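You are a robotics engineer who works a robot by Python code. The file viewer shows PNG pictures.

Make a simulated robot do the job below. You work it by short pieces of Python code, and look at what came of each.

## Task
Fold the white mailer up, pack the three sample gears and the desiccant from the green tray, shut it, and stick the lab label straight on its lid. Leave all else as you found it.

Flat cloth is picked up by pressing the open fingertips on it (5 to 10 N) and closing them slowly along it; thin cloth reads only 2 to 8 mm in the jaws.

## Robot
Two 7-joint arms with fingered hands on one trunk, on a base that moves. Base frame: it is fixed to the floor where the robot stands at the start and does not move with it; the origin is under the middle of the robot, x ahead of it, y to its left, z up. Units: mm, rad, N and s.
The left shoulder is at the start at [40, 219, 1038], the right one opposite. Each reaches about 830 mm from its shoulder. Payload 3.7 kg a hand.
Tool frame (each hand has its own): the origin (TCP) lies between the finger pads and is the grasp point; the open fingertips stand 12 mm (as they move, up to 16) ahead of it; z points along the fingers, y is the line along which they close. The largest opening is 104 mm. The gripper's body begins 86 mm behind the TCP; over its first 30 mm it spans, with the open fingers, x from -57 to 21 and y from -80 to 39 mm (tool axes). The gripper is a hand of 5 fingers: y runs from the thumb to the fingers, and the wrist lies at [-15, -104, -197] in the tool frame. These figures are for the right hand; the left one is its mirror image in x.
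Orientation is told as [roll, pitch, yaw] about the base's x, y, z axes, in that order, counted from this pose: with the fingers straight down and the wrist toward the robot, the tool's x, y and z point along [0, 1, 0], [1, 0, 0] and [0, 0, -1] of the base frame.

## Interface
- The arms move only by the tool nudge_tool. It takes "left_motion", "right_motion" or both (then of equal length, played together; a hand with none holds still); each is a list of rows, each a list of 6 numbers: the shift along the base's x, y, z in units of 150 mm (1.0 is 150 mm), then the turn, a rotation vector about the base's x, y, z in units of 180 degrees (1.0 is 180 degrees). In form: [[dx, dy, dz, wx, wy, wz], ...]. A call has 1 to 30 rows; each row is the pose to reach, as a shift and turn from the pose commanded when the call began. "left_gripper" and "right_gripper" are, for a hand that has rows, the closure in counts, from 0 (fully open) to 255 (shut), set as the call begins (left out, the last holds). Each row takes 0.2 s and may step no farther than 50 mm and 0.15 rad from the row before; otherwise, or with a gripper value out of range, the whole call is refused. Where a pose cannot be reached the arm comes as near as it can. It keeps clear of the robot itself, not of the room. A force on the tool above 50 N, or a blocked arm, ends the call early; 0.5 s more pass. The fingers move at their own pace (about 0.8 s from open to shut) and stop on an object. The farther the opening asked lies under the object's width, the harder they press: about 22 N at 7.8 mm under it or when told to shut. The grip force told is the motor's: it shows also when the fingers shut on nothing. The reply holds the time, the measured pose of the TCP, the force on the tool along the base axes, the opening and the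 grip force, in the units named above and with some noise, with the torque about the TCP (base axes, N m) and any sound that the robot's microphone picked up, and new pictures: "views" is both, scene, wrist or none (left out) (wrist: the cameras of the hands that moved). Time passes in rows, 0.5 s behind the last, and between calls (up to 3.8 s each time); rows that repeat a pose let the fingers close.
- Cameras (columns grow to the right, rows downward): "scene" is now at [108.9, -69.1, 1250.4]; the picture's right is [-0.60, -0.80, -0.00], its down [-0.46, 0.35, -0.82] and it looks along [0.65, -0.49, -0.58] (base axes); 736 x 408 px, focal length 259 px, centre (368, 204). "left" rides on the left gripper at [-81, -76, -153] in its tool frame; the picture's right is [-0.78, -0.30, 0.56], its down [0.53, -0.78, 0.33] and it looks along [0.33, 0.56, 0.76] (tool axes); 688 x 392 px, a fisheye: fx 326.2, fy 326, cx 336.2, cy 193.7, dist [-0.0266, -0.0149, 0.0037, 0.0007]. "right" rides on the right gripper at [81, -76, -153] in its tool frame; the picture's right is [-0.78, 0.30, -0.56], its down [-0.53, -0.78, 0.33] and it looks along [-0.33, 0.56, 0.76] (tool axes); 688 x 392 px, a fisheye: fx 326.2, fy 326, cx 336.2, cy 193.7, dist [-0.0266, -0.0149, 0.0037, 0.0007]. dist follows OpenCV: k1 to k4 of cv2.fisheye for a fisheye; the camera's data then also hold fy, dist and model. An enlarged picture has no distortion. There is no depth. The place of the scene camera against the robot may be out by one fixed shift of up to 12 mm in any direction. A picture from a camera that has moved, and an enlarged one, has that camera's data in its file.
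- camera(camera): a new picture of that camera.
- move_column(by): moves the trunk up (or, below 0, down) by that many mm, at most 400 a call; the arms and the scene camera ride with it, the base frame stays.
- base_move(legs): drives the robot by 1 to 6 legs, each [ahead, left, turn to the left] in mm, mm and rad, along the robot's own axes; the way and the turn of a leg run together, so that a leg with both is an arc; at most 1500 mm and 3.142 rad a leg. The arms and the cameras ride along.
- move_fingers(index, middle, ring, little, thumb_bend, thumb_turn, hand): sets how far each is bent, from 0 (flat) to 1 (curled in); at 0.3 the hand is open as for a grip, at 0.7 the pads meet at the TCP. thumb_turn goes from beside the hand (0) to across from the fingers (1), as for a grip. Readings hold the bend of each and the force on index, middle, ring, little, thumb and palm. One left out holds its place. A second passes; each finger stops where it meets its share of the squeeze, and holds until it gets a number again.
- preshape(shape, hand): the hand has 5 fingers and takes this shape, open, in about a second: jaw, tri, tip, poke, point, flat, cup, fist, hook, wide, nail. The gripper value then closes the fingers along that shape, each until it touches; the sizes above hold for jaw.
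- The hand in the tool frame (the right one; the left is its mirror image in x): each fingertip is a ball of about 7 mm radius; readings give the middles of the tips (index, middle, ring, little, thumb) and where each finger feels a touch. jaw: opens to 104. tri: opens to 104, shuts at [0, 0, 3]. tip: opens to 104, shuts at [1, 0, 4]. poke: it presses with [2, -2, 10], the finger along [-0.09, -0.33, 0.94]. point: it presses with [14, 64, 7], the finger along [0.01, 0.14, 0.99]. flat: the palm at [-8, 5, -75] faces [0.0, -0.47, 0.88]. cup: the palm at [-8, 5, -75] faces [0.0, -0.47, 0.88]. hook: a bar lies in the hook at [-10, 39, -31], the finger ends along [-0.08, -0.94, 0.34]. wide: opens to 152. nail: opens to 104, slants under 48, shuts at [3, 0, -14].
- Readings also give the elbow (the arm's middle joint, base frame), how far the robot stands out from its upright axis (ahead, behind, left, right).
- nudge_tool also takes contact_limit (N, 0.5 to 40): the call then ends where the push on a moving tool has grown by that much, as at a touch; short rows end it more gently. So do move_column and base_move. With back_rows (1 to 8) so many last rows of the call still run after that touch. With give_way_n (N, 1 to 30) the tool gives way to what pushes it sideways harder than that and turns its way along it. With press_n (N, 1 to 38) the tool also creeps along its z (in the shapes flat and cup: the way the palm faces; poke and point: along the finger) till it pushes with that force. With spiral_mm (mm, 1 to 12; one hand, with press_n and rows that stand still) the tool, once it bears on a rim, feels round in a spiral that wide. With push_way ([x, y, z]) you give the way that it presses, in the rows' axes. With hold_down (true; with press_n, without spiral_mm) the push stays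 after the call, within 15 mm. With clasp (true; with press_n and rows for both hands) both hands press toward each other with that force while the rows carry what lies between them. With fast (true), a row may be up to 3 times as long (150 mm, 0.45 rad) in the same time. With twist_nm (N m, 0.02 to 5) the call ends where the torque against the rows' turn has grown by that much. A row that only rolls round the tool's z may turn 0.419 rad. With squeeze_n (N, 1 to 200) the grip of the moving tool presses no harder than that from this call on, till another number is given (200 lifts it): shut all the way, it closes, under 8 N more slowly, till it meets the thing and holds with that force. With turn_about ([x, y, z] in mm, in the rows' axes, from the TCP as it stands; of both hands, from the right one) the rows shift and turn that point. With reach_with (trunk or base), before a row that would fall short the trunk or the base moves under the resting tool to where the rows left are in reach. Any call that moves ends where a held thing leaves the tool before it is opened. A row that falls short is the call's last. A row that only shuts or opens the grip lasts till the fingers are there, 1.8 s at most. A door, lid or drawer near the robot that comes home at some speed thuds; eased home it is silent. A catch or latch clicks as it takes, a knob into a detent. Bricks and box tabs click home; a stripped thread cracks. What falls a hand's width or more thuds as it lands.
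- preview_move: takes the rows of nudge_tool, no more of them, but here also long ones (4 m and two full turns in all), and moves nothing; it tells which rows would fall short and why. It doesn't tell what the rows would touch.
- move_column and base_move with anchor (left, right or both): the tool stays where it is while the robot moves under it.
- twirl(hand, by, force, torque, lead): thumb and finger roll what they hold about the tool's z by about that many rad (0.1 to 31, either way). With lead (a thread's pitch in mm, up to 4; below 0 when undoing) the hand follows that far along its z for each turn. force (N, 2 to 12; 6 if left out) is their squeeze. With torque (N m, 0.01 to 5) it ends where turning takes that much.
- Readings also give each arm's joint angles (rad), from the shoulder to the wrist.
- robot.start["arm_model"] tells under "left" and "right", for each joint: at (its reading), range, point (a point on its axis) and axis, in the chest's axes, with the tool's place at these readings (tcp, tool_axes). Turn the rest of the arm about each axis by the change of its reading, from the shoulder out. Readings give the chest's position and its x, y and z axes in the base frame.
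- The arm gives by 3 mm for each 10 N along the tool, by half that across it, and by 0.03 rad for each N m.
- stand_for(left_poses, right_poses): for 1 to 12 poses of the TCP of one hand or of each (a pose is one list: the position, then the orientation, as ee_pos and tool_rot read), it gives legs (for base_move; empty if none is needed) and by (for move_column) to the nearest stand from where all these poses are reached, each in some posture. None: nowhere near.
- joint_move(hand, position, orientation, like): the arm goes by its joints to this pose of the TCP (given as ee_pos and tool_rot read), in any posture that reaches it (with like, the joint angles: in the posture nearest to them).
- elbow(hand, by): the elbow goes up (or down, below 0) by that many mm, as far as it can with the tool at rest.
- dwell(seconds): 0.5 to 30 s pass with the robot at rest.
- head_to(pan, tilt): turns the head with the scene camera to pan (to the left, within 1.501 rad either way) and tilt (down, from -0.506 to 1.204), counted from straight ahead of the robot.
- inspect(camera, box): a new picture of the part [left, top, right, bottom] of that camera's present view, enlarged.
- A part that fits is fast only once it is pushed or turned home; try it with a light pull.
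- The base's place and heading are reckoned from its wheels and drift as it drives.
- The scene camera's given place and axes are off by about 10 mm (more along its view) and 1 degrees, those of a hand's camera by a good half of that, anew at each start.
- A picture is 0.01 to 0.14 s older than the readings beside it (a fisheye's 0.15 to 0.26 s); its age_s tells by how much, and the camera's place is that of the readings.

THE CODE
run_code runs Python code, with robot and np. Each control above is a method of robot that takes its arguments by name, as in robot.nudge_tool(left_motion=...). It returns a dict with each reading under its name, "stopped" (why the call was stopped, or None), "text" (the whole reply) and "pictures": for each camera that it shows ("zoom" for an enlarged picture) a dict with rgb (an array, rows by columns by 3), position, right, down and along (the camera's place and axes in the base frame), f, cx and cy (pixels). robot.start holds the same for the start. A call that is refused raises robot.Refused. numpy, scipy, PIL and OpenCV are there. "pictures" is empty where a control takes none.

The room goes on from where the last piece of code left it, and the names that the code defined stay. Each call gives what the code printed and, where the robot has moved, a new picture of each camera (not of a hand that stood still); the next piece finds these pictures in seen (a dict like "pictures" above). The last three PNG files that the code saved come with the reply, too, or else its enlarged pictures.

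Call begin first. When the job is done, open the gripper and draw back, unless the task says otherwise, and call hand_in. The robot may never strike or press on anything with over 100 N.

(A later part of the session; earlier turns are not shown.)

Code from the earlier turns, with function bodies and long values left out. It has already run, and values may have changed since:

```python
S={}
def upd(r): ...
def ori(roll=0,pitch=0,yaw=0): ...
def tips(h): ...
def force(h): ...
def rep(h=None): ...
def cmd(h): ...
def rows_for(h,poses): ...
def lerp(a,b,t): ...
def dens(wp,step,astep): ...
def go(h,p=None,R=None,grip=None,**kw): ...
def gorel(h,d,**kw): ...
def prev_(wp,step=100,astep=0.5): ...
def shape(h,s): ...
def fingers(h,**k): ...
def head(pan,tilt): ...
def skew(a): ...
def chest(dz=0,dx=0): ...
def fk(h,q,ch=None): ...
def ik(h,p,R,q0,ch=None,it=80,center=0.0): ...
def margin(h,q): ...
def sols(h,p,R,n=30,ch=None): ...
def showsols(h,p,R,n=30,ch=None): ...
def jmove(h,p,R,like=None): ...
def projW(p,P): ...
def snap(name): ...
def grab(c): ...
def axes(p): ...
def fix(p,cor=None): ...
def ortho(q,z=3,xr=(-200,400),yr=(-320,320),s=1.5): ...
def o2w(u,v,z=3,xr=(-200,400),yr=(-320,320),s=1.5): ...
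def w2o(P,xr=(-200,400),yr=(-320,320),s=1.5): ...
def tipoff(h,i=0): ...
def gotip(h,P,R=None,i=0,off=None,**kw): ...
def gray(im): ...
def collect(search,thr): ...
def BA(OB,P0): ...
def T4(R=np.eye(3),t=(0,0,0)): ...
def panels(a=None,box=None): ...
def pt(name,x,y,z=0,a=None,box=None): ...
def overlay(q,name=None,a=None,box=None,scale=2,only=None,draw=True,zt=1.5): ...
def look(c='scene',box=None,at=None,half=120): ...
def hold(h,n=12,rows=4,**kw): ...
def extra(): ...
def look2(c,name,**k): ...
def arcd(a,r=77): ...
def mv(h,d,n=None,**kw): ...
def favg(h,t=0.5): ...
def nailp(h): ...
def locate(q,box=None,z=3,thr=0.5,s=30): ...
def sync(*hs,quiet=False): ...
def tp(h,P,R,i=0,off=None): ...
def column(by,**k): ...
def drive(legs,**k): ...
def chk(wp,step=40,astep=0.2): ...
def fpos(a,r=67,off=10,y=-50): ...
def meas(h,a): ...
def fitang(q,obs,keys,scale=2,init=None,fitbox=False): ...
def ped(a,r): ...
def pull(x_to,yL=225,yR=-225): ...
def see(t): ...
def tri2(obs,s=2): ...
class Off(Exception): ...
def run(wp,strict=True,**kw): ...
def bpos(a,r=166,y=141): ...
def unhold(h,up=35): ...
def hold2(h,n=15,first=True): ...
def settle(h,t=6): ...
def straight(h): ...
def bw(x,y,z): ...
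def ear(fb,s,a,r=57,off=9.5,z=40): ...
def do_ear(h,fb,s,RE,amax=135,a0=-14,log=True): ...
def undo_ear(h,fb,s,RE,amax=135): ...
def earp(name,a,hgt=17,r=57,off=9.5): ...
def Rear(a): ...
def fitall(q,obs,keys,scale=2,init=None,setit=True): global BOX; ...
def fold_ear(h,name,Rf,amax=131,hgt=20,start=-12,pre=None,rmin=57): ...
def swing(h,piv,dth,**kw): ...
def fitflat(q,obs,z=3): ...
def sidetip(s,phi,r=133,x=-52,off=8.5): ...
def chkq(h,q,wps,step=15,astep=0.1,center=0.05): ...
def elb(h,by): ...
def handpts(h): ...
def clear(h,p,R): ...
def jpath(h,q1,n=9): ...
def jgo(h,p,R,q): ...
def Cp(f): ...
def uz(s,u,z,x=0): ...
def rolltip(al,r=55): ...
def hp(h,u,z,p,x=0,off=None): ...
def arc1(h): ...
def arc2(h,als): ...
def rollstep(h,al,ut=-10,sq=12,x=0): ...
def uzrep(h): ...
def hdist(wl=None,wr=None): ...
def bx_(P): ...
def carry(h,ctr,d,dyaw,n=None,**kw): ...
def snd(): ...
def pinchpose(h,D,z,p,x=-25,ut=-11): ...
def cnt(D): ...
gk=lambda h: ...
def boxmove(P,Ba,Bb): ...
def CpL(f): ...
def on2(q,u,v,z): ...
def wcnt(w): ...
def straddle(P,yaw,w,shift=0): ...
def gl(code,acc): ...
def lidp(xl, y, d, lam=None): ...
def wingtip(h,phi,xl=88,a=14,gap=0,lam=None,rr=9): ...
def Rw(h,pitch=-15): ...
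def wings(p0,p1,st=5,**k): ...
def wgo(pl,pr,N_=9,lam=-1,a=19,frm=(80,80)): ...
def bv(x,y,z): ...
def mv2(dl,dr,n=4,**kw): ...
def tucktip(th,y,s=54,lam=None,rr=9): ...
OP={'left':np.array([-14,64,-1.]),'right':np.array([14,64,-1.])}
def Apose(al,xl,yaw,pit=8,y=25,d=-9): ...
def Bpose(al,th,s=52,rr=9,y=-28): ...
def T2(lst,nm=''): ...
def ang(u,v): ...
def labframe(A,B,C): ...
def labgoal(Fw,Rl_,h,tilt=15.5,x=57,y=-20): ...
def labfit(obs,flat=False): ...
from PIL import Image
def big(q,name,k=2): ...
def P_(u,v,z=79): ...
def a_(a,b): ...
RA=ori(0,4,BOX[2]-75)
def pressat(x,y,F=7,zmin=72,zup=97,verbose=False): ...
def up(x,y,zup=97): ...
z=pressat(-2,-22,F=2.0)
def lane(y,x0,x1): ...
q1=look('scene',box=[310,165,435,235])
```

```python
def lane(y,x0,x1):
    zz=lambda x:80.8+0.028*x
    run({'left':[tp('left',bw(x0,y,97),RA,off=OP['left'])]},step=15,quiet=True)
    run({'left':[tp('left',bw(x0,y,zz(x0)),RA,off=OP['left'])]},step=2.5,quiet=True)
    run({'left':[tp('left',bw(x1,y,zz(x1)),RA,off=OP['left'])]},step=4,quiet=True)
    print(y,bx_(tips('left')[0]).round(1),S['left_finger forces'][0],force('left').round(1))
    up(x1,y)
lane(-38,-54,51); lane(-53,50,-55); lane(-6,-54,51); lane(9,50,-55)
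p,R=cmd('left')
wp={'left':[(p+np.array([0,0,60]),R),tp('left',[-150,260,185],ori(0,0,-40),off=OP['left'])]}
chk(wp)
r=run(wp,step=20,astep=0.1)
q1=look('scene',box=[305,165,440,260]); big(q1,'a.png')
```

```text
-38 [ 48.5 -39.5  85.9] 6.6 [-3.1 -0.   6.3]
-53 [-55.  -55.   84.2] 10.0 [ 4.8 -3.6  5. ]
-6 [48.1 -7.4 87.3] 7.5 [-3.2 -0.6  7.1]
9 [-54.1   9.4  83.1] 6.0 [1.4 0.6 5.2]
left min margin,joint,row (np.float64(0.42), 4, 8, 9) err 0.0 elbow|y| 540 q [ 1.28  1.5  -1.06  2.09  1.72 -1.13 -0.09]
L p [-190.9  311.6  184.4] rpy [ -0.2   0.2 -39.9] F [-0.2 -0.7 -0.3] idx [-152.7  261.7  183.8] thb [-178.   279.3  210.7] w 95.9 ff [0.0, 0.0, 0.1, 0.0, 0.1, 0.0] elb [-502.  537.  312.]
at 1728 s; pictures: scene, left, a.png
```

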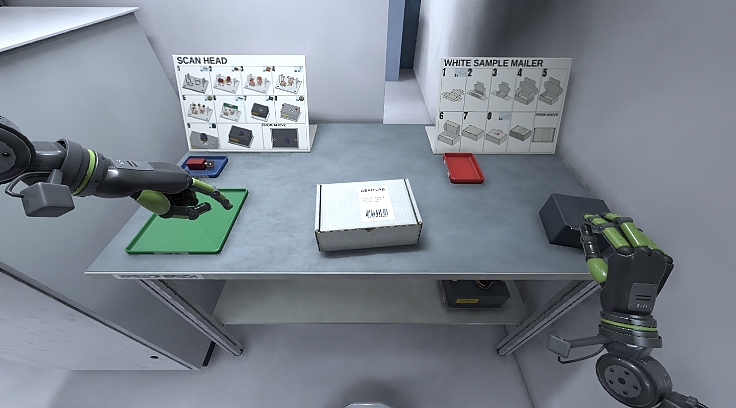

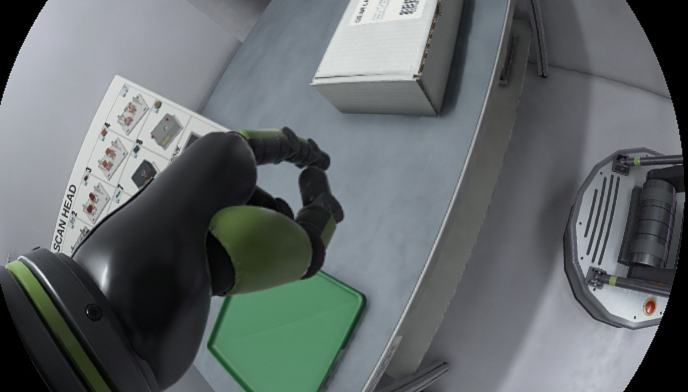

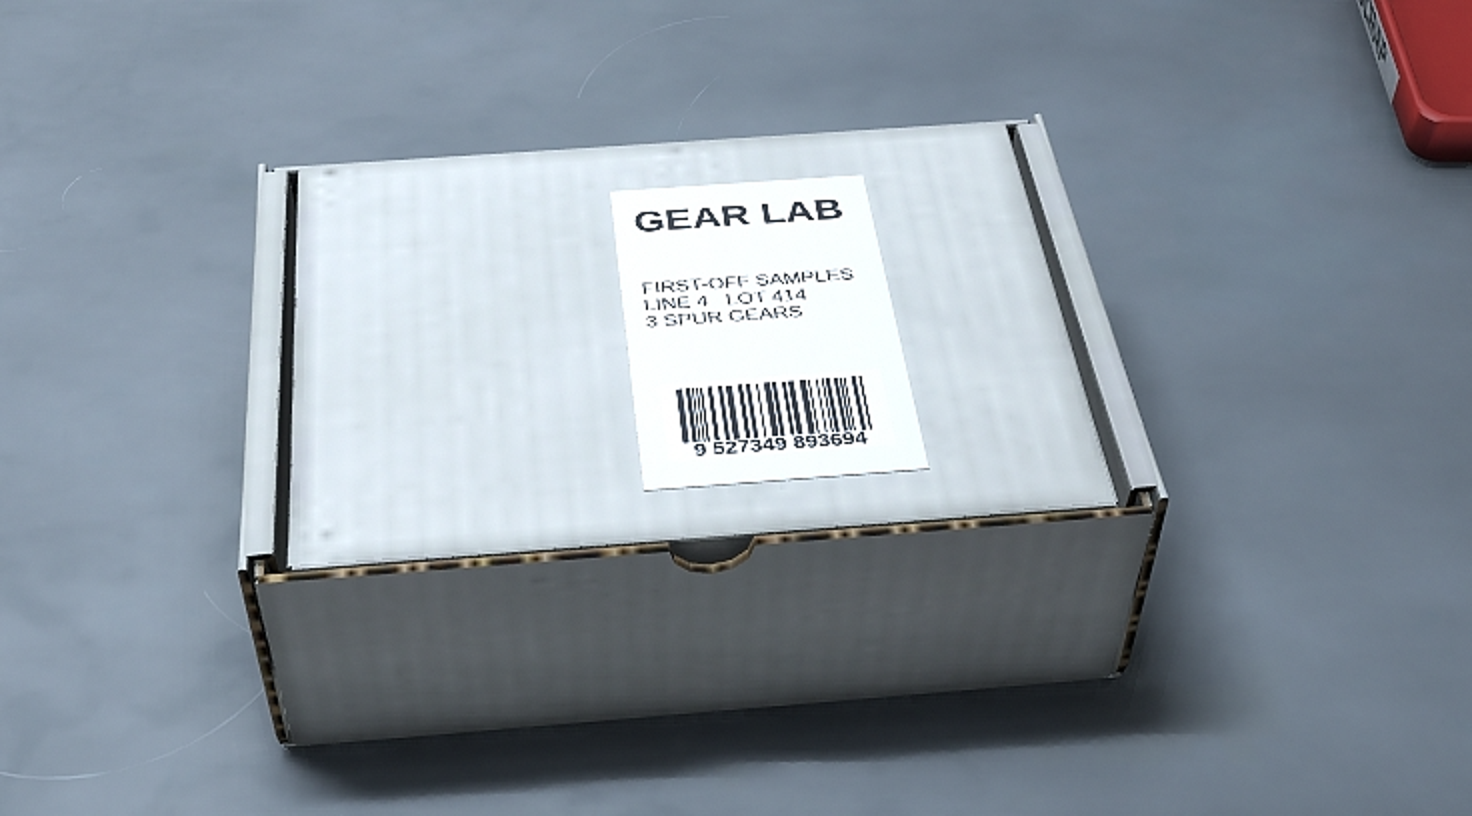

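```python
FL,FR,NL,NR=P_(610,191),P_(862,175),P_(644,490),P_(930,468)
A,B,C,D=P_(299,171),P_(1006,124),P_(288,567),P_(1117,503)
print('label',((FL+FR+NL+NR)/4).round(1),a_(NL,FL),a_(NR,FR),a_(FR,FL)-90,a_(NR,NL)-90)
print('lid',((A+B+C+D)/4).round(1),a_(C,A),a_(D,B),a_(B,A)-90,a_(D,C)-90)
shape('left','jaw'); shape('right','jaw')
pl,Rl=cmd('left'); pr,Rr=cmd('right')
wp={'left':[(pl+np.array([-10,0,25]),Rl)],'right':[(pr+np.array([-15,10,30]),Rr)]}
chk(wp)
r=run(wp,step=8,lg=0,rg=0)
upd(robot.dwell(seconds=15)); rep()
q1=look('scene',box=[305,165,440,260]); big(q1,'a.png')
Image.fromarray(robot.start['pictures']['scene']['rgb']).save('b.png')
q5=look('scene',box=[70,40,670,370]); big(q5,'c.png')
```

```text
label [ -5.7 -15.7  79. ] -2.0 -2.06 -2.1700000000000017 -1.9099999999999966
lid [-3.9  6.8 79. ] -1.83 -2.6 -1.7900000000000063 -2.019999999999996
jaw [0.31, 0.33, 0.37, 0.42, 0.33, 0.97] [[-5.6, 57.8, 3.6], [11.2, 54.9, 3.8], [26.3, 50.0, 2.2], [42.5, 46.0, -14.2], [-0.3, -54.2, 4.2]]
jaw [0.31, 0.32, 0.36, 0.42, 0.35, 0.98] [[6.6, 56.5, 3.1], [-11.3, 55.3, 5.2], [-28.3, 50.5, 2.0], [-43.1, 46.6, -14.6], [-0.1, -59.0, 2.1]]
left min margin,joint,row (np.float64(0.41), 4, 0, 1) err 0.0 elbow|y| 541 q [ 1.01  1.47 -0.68  2.1   1.73 -1.24 -0.06]
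right min margin,joint,row (np.float64(0.24), 4, 0, 1) err 0.0 elbow|y| 408 q [-0.68  0.66  0.28  2.28  1.11  0.64 -0.52]
L p [-199.6  311.1  209.7] rpy [ -0.2   0.2 -39.9] F [0.2 0.3 0.2] idx [-158.8  269.7  205.9] thb [-245.   349.1  208.6] w 95.5 ff [0.0, 0.0, 0.0, 0.1, 0.1, 0.0] elb [-503.  534.  317.]
R p [-214.1 -363.2  214.7] rpy [  6.6 -88.2 -11.7] F [0.3 0.4 0.3] idx [-207.7 -358.4  270.4] thb [-214.9 -363.8  154.9] w 96.9 ff [0.0, 0.0, 0.0, 0.0, 0.0, 0.0] elb [-699. -439.  145.]
L p [-199.6  311.2  209.7] rpy [ -0.2   0.2 -39.9] F [-0.6  1.2  0.2] idx [-158.8  269.8  205.9] thb [-245.   349.2  208.6] w 95.5 ff [0.0, 0.1, 0.0, 0.1, 0.1, 0.0] elb [-503.  534.  317.]
R p [-214.1 -363.   214.8] rpy [  6.5 -88.2 -11.6] F [ 0.3 -0.   0.4] idx [-207.7 -358.2  270.5] thb [-214.9 -363.6  155. ] w 96.9 ff [0.0, 0.0, 0.0, 0.0, 0.0, 0.1] elb [-699. -439.  145.]
at 1752 s; pictures: scene, right, left, a.png, b.png, c.png
```

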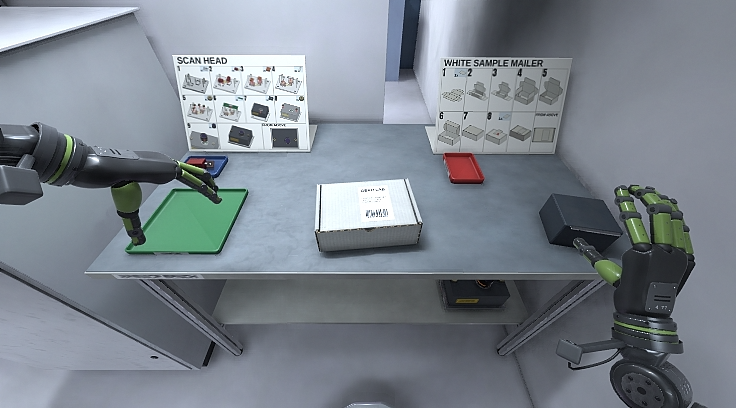

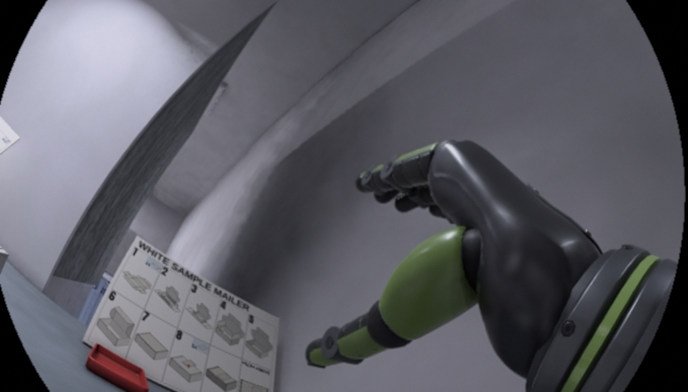

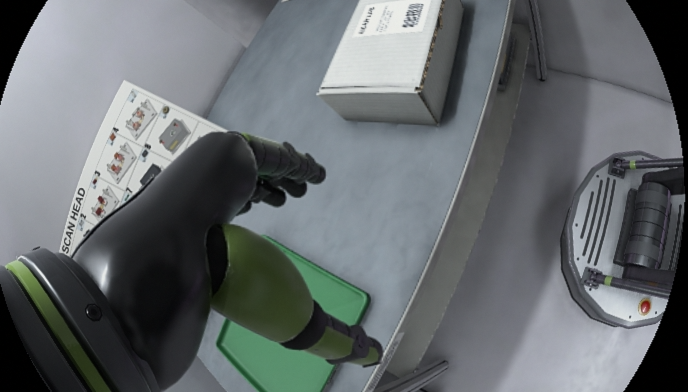

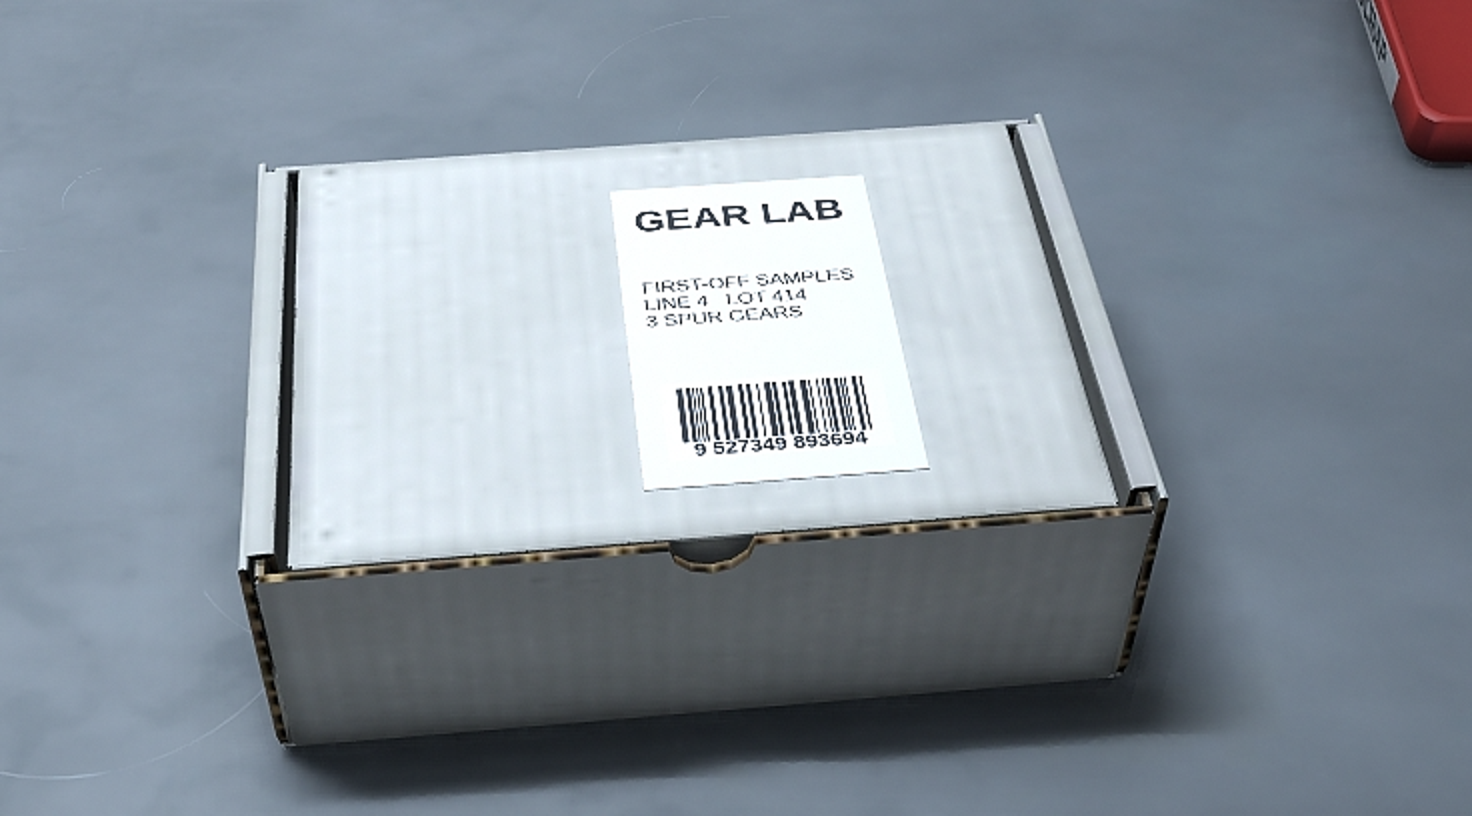

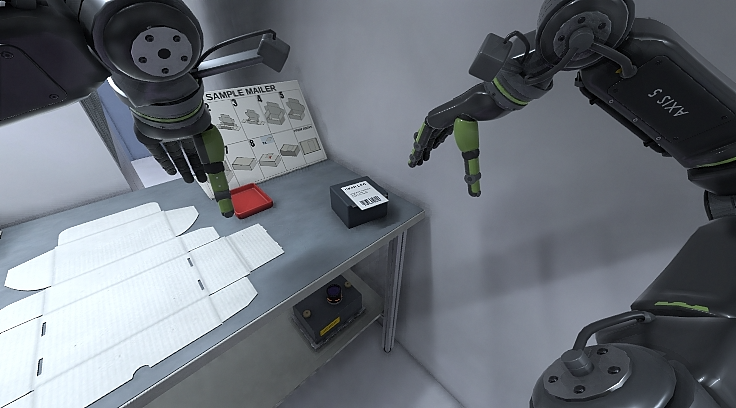

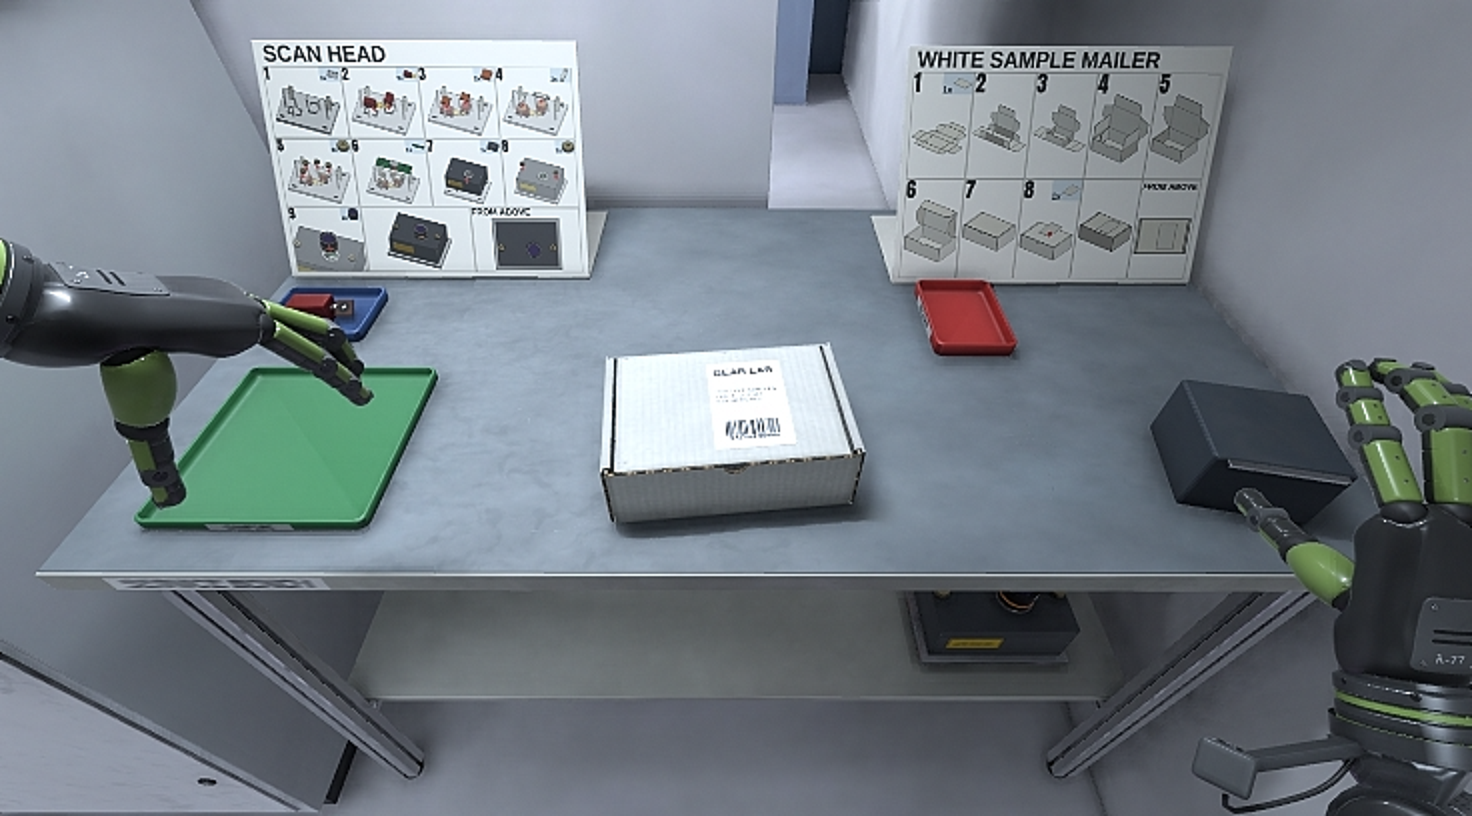

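Request:
hand_in()

```text
Handed in.
```

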